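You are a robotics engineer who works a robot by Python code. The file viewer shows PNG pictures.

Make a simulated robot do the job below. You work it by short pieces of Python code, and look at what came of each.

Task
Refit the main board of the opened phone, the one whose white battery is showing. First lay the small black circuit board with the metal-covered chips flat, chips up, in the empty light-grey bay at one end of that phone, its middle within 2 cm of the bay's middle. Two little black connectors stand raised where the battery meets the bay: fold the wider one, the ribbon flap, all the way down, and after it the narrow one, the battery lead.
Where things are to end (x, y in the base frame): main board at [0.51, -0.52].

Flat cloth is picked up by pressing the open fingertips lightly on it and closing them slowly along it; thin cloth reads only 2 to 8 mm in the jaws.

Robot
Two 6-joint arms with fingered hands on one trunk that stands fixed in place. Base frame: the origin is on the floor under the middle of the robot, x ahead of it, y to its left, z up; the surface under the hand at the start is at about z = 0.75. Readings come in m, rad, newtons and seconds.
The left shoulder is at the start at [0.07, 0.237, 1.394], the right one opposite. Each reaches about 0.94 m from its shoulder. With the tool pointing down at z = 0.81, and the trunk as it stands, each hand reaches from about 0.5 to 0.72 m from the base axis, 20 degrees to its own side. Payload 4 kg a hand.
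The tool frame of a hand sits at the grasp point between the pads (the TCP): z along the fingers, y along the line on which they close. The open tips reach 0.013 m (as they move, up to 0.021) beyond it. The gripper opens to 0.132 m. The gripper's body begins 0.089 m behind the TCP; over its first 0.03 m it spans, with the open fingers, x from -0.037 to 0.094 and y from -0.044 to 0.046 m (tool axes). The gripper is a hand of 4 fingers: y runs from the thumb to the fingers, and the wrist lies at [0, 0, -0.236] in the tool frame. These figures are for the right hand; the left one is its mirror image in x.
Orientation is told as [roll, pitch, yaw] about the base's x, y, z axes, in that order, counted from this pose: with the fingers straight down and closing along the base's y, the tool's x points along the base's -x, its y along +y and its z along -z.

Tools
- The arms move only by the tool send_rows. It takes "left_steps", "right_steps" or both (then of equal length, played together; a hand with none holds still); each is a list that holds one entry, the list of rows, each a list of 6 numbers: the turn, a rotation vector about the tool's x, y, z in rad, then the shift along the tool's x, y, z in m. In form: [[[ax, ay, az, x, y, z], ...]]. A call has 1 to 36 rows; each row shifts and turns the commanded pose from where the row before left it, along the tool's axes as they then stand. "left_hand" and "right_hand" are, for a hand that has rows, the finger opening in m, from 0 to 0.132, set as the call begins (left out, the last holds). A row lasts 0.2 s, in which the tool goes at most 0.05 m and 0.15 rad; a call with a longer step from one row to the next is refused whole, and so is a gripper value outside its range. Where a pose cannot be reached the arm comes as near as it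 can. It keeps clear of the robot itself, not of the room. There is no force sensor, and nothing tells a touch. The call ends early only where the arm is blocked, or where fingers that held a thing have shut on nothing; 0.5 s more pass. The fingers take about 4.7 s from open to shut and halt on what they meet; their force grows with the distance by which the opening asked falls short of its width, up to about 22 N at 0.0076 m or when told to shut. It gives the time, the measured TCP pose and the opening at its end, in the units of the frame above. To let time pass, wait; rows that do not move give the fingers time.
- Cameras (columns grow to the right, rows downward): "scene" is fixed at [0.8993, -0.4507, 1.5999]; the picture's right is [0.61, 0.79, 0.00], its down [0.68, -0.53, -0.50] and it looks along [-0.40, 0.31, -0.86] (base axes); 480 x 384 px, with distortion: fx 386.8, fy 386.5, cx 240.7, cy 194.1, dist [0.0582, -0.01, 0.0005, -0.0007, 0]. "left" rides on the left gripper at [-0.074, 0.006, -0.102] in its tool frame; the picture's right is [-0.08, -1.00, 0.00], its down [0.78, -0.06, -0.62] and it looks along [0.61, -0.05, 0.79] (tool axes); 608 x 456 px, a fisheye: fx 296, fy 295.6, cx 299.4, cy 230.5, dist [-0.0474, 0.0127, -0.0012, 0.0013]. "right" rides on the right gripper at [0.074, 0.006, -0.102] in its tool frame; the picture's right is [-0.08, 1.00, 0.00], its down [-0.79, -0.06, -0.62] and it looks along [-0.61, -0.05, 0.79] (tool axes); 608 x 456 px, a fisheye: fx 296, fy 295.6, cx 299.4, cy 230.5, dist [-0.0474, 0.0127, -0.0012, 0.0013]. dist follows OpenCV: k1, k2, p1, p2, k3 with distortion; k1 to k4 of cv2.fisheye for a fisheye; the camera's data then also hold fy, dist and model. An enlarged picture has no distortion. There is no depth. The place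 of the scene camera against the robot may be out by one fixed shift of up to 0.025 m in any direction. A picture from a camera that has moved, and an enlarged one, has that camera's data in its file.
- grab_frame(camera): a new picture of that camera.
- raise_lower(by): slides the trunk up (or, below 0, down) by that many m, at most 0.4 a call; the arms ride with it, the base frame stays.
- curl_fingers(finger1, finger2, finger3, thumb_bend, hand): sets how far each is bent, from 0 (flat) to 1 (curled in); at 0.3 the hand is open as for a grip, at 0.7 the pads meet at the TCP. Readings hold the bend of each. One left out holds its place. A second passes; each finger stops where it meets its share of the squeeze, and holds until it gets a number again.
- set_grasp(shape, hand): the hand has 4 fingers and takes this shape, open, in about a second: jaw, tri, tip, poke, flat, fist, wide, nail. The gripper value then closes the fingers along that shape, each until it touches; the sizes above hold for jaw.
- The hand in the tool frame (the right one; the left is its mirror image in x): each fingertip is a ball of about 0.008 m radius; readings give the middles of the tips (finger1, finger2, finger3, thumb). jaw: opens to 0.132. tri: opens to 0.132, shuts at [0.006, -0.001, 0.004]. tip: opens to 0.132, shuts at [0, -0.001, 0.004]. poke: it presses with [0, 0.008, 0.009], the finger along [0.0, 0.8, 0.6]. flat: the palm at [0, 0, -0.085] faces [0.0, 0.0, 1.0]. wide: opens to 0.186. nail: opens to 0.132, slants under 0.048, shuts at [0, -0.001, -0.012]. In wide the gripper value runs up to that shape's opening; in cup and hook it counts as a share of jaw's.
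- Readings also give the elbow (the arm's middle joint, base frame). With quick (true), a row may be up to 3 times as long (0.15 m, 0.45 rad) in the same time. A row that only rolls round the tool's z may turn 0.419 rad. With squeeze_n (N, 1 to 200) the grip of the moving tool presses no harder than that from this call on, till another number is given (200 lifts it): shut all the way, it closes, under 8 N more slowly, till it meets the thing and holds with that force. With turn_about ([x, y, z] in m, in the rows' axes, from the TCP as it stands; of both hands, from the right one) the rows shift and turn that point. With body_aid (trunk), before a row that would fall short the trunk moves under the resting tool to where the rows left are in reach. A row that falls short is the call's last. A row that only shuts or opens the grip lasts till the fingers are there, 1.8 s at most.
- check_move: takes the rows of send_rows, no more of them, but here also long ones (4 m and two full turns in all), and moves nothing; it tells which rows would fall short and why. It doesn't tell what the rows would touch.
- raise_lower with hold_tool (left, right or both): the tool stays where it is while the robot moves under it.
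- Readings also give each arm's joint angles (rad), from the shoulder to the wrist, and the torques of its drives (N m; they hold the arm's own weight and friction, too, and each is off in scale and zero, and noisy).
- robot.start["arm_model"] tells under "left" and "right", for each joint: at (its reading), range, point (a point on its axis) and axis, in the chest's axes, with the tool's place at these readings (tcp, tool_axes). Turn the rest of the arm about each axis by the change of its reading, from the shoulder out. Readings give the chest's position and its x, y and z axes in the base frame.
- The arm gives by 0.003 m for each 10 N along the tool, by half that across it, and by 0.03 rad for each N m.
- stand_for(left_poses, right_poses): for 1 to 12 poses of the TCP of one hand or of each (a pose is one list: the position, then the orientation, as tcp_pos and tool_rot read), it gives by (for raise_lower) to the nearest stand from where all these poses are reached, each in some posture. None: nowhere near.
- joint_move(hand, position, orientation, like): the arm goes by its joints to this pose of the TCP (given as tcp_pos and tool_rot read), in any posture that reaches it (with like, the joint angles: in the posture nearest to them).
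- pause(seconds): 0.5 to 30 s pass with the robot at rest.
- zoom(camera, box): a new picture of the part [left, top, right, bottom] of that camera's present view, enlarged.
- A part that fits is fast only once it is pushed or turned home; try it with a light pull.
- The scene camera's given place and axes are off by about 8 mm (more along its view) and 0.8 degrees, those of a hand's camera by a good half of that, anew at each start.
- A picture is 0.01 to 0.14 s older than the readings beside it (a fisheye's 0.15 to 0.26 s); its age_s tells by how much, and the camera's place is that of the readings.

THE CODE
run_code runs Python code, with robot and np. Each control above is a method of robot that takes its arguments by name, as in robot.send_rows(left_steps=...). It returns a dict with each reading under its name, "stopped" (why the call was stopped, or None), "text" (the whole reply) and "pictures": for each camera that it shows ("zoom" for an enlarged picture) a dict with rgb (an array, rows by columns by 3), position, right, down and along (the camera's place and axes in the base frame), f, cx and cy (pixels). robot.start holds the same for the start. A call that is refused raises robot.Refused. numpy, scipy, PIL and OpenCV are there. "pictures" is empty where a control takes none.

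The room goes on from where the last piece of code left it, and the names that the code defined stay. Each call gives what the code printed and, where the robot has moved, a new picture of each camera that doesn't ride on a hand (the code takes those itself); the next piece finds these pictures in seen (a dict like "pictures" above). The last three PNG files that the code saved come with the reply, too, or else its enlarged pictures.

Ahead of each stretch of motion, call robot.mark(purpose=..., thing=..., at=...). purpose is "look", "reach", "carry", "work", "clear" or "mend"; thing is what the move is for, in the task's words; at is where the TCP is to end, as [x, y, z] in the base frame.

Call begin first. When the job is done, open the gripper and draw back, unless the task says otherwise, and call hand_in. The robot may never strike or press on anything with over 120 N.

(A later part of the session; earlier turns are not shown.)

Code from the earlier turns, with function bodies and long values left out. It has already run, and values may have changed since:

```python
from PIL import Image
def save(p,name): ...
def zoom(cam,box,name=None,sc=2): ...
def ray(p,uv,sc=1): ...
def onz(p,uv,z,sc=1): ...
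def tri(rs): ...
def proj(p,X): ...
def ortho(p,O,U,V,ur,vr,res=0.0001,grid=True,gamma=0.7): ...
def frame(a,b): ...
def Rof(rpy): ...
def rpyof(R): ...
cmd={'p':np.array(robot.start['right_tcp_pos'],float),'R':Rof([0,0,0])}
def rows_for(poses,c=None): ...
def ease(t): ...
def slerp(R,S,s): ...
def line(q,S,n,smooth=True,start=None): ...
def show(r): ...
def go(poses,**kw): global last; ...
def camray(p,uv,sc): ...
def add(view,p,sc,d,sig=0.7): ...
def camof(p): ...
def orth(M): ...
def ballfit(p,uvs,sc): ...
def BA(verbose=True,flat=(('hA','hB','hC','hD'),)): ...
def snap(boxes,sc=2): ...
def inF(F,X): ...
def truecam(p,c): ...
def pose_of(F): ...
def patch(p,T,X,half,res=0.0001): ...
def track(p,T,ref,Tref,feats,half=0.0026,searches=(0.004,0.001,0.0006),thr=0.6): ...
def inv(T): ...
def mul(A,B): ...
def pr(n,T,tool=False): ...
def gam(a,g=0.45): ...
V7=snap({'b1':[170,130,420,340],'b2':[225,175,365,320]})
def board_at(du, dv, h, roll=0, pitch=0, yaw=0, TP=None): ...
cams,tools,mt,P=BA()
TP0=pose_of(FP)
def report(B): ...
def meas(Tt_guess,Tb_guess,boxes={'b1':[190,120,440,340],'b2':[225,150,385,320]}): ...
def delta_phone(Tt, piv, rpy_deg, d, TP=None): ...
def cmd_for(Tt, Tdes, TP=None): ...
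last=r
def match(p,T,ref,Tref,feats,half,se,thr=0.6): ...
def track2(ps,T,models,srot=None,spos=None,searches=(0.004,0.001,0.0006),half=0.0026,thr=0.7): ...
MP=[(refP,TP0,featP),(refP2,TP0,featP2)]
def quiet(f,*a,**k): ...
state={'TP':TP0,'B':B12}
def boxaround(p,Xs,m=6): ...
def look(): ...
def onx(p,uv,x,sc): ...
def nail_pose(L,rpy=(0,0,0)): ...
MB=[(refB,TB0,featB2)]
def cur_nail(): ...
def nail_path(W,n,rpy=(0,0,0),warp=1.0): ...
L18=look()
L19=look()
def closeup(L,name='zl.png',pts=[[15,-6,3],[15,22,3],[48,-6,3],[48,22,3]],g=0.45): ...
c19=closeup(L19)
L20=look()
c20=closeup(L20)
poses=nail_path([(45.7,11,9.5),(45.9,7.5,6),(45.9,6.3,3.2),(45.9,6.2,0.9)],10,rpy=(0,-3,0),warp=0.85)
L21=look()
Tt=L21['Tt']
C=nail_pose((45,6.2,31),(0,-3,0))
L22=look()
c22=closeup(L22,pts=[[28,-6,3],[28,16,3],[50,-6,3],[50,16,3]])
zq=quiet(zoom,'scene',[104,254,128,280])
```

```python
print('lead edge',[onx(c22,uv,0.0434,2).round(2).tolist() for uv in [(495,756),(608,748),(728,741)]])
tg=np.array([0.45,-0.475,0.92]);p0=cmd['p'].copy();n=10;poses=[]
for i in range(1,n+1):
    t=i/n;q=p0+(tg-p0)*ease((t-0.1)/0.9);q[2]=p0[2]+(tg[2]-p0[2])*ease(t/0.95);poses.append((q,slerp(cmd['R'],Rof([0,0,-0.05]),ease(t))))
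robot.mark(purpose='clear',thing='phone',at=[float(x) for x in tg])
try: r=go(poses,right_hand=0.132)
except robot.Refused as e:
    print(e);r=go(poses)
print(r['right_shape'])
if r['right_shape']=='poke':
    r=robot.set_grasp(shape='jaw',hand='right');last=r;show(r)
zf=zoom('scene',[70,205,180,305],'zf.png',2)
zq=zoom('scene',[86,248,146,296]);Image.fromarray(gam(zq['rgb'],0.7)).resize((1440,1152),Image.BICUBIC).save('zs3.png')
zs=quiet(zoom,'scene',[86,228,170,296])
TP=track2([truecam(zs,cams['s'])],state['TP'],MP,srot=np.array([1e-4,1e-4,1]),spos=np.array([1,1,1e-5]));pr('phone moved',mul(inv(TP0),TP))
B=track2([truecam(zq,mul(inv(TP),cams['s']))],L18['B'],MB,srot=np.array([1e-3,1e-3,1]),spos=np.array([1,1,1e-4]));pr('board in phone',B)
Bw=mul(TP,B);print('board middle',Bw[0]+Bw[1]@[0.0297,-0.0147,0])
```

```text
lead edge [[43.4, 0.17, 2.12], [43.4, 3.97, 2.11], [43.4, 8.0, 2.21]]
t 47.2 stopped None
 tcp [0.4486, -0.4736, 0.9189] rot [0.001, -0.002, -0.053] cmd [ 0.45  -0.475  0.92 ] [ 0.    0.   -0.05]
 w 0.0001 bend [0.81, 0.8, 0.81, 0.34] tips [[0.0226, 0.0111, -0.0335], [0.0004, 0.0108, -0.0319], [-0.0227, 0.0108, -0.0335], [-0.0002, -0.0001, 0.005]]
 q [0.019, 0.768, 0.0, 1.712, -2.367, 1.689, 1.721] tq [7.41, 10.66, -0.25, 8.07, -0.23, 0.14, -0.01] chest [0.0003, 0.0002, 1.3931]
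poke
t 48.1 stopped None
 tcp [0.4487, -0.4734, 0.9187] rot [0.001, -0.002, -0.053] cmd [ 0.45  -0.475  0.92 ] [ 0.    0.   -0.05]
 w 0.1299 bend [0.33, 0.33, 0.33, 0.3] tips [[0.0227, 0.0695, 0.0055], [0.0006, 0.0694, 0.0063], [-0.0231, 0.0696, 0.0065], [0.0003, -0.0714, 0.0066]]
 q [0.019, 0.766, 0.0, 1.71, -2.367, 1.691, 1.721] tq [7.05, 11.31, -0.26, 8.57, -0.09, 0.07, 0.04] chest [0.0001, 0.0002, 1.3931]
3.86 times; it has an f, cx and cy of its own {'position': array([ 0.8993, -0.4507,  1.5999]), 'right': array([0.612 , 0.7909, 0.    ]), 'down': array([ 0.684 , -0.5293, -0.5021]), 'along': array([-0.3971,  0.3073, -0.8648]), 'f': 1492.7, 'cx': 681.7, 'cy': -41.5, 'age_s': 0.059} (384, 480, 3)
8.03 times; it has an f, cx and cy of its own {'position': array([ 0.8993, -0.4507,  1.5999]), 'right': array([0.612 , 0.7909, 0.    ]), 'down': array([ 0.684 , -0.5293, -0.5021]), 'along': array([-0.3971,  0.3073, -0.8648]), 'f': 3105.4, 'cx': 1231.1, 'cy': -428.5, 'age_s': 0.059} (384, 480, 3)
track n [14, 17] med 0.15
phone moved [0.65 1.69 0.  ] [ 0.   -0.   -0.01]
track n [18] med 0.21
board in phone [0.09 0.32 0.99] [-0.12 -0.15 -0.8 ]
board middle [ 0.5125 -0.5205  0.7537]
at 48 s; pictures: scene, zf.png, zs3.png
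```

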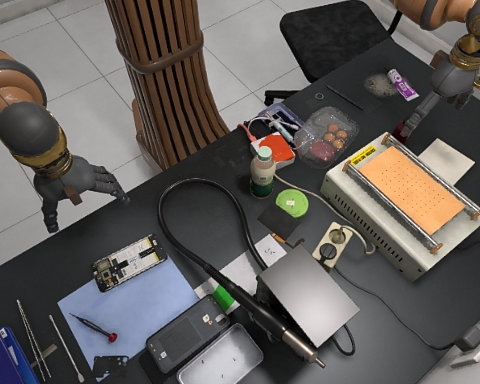

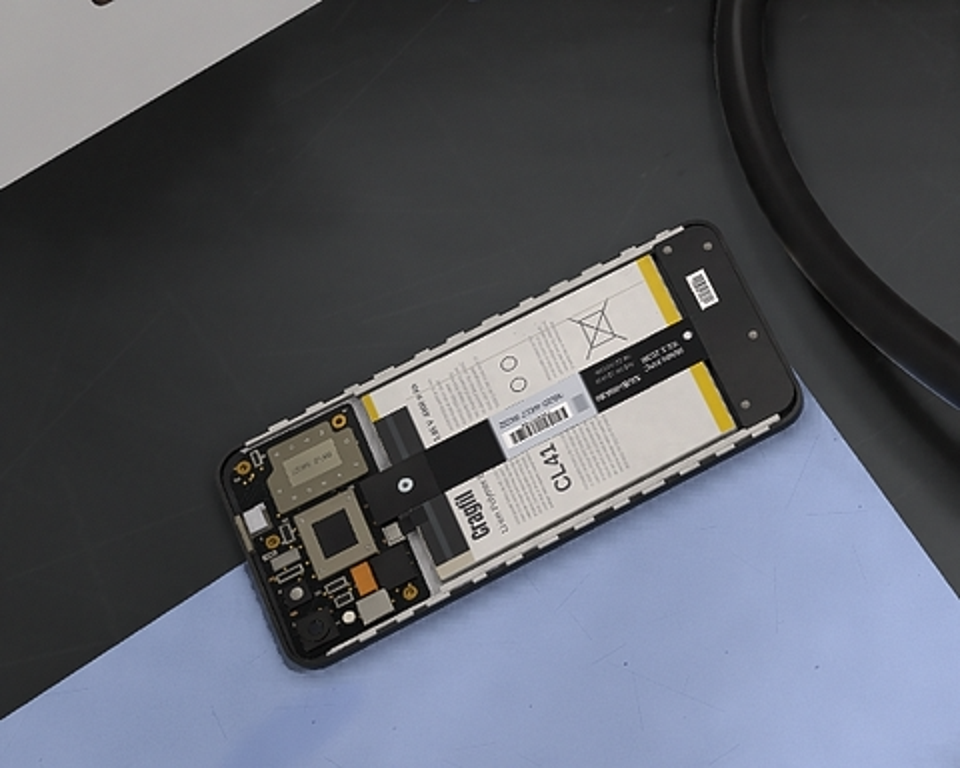

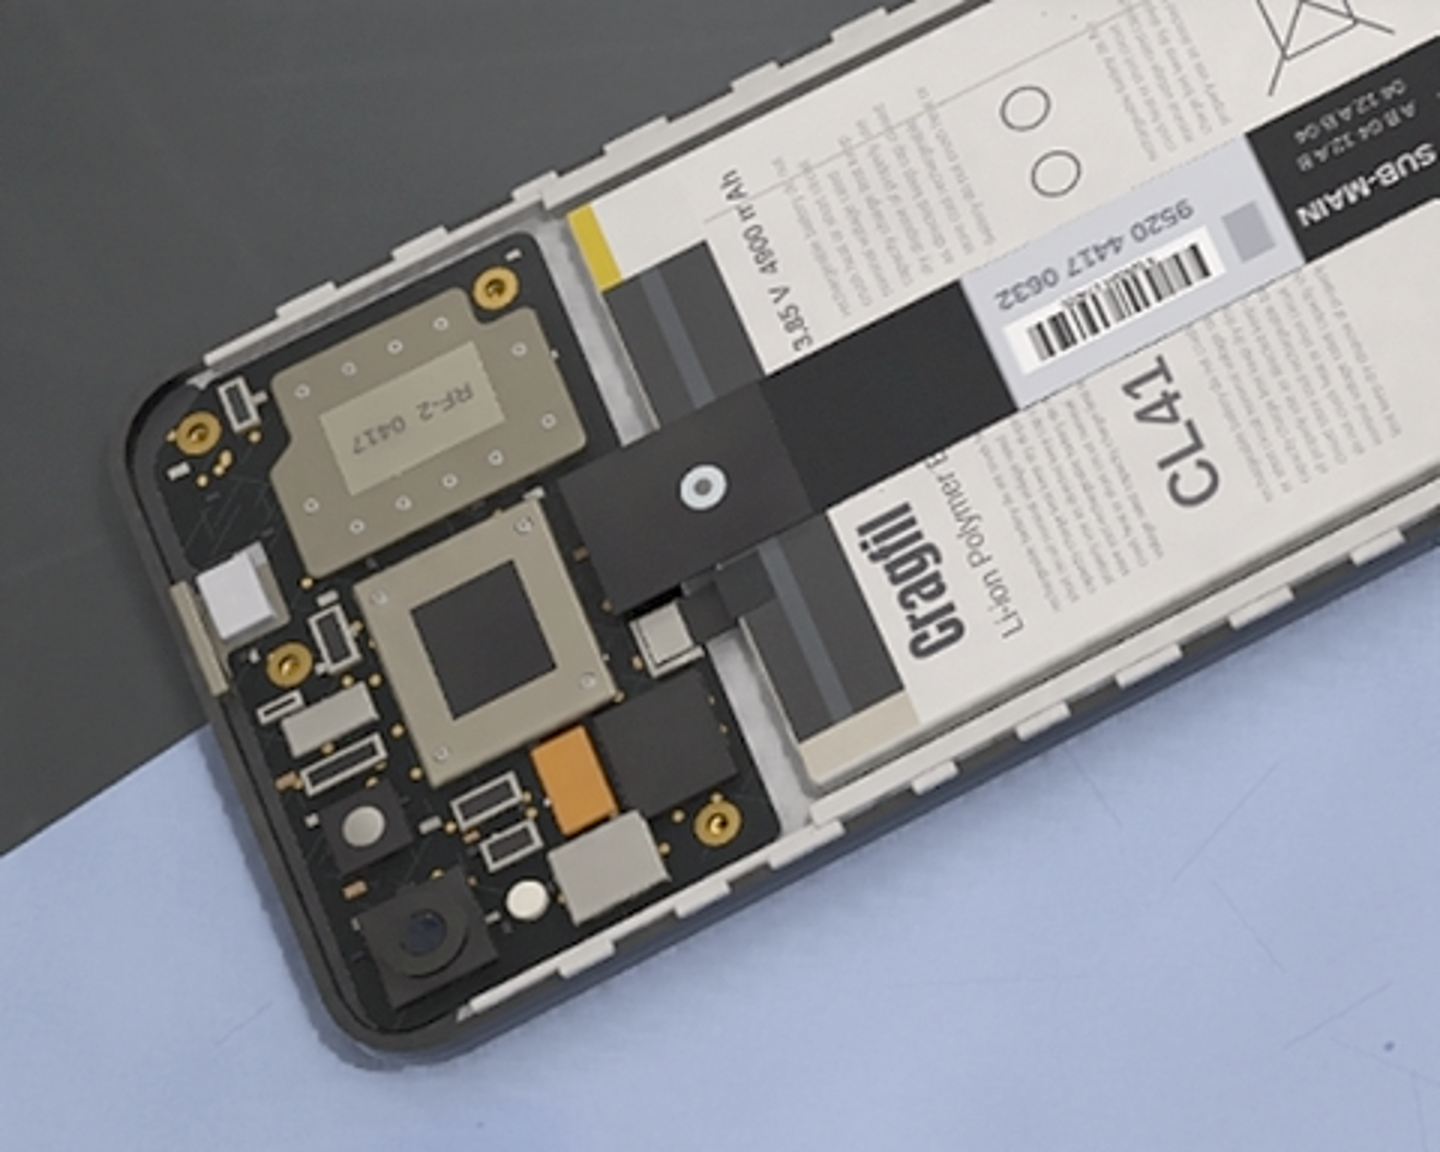

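Request:
hand_in()

```text
Handed in.
```

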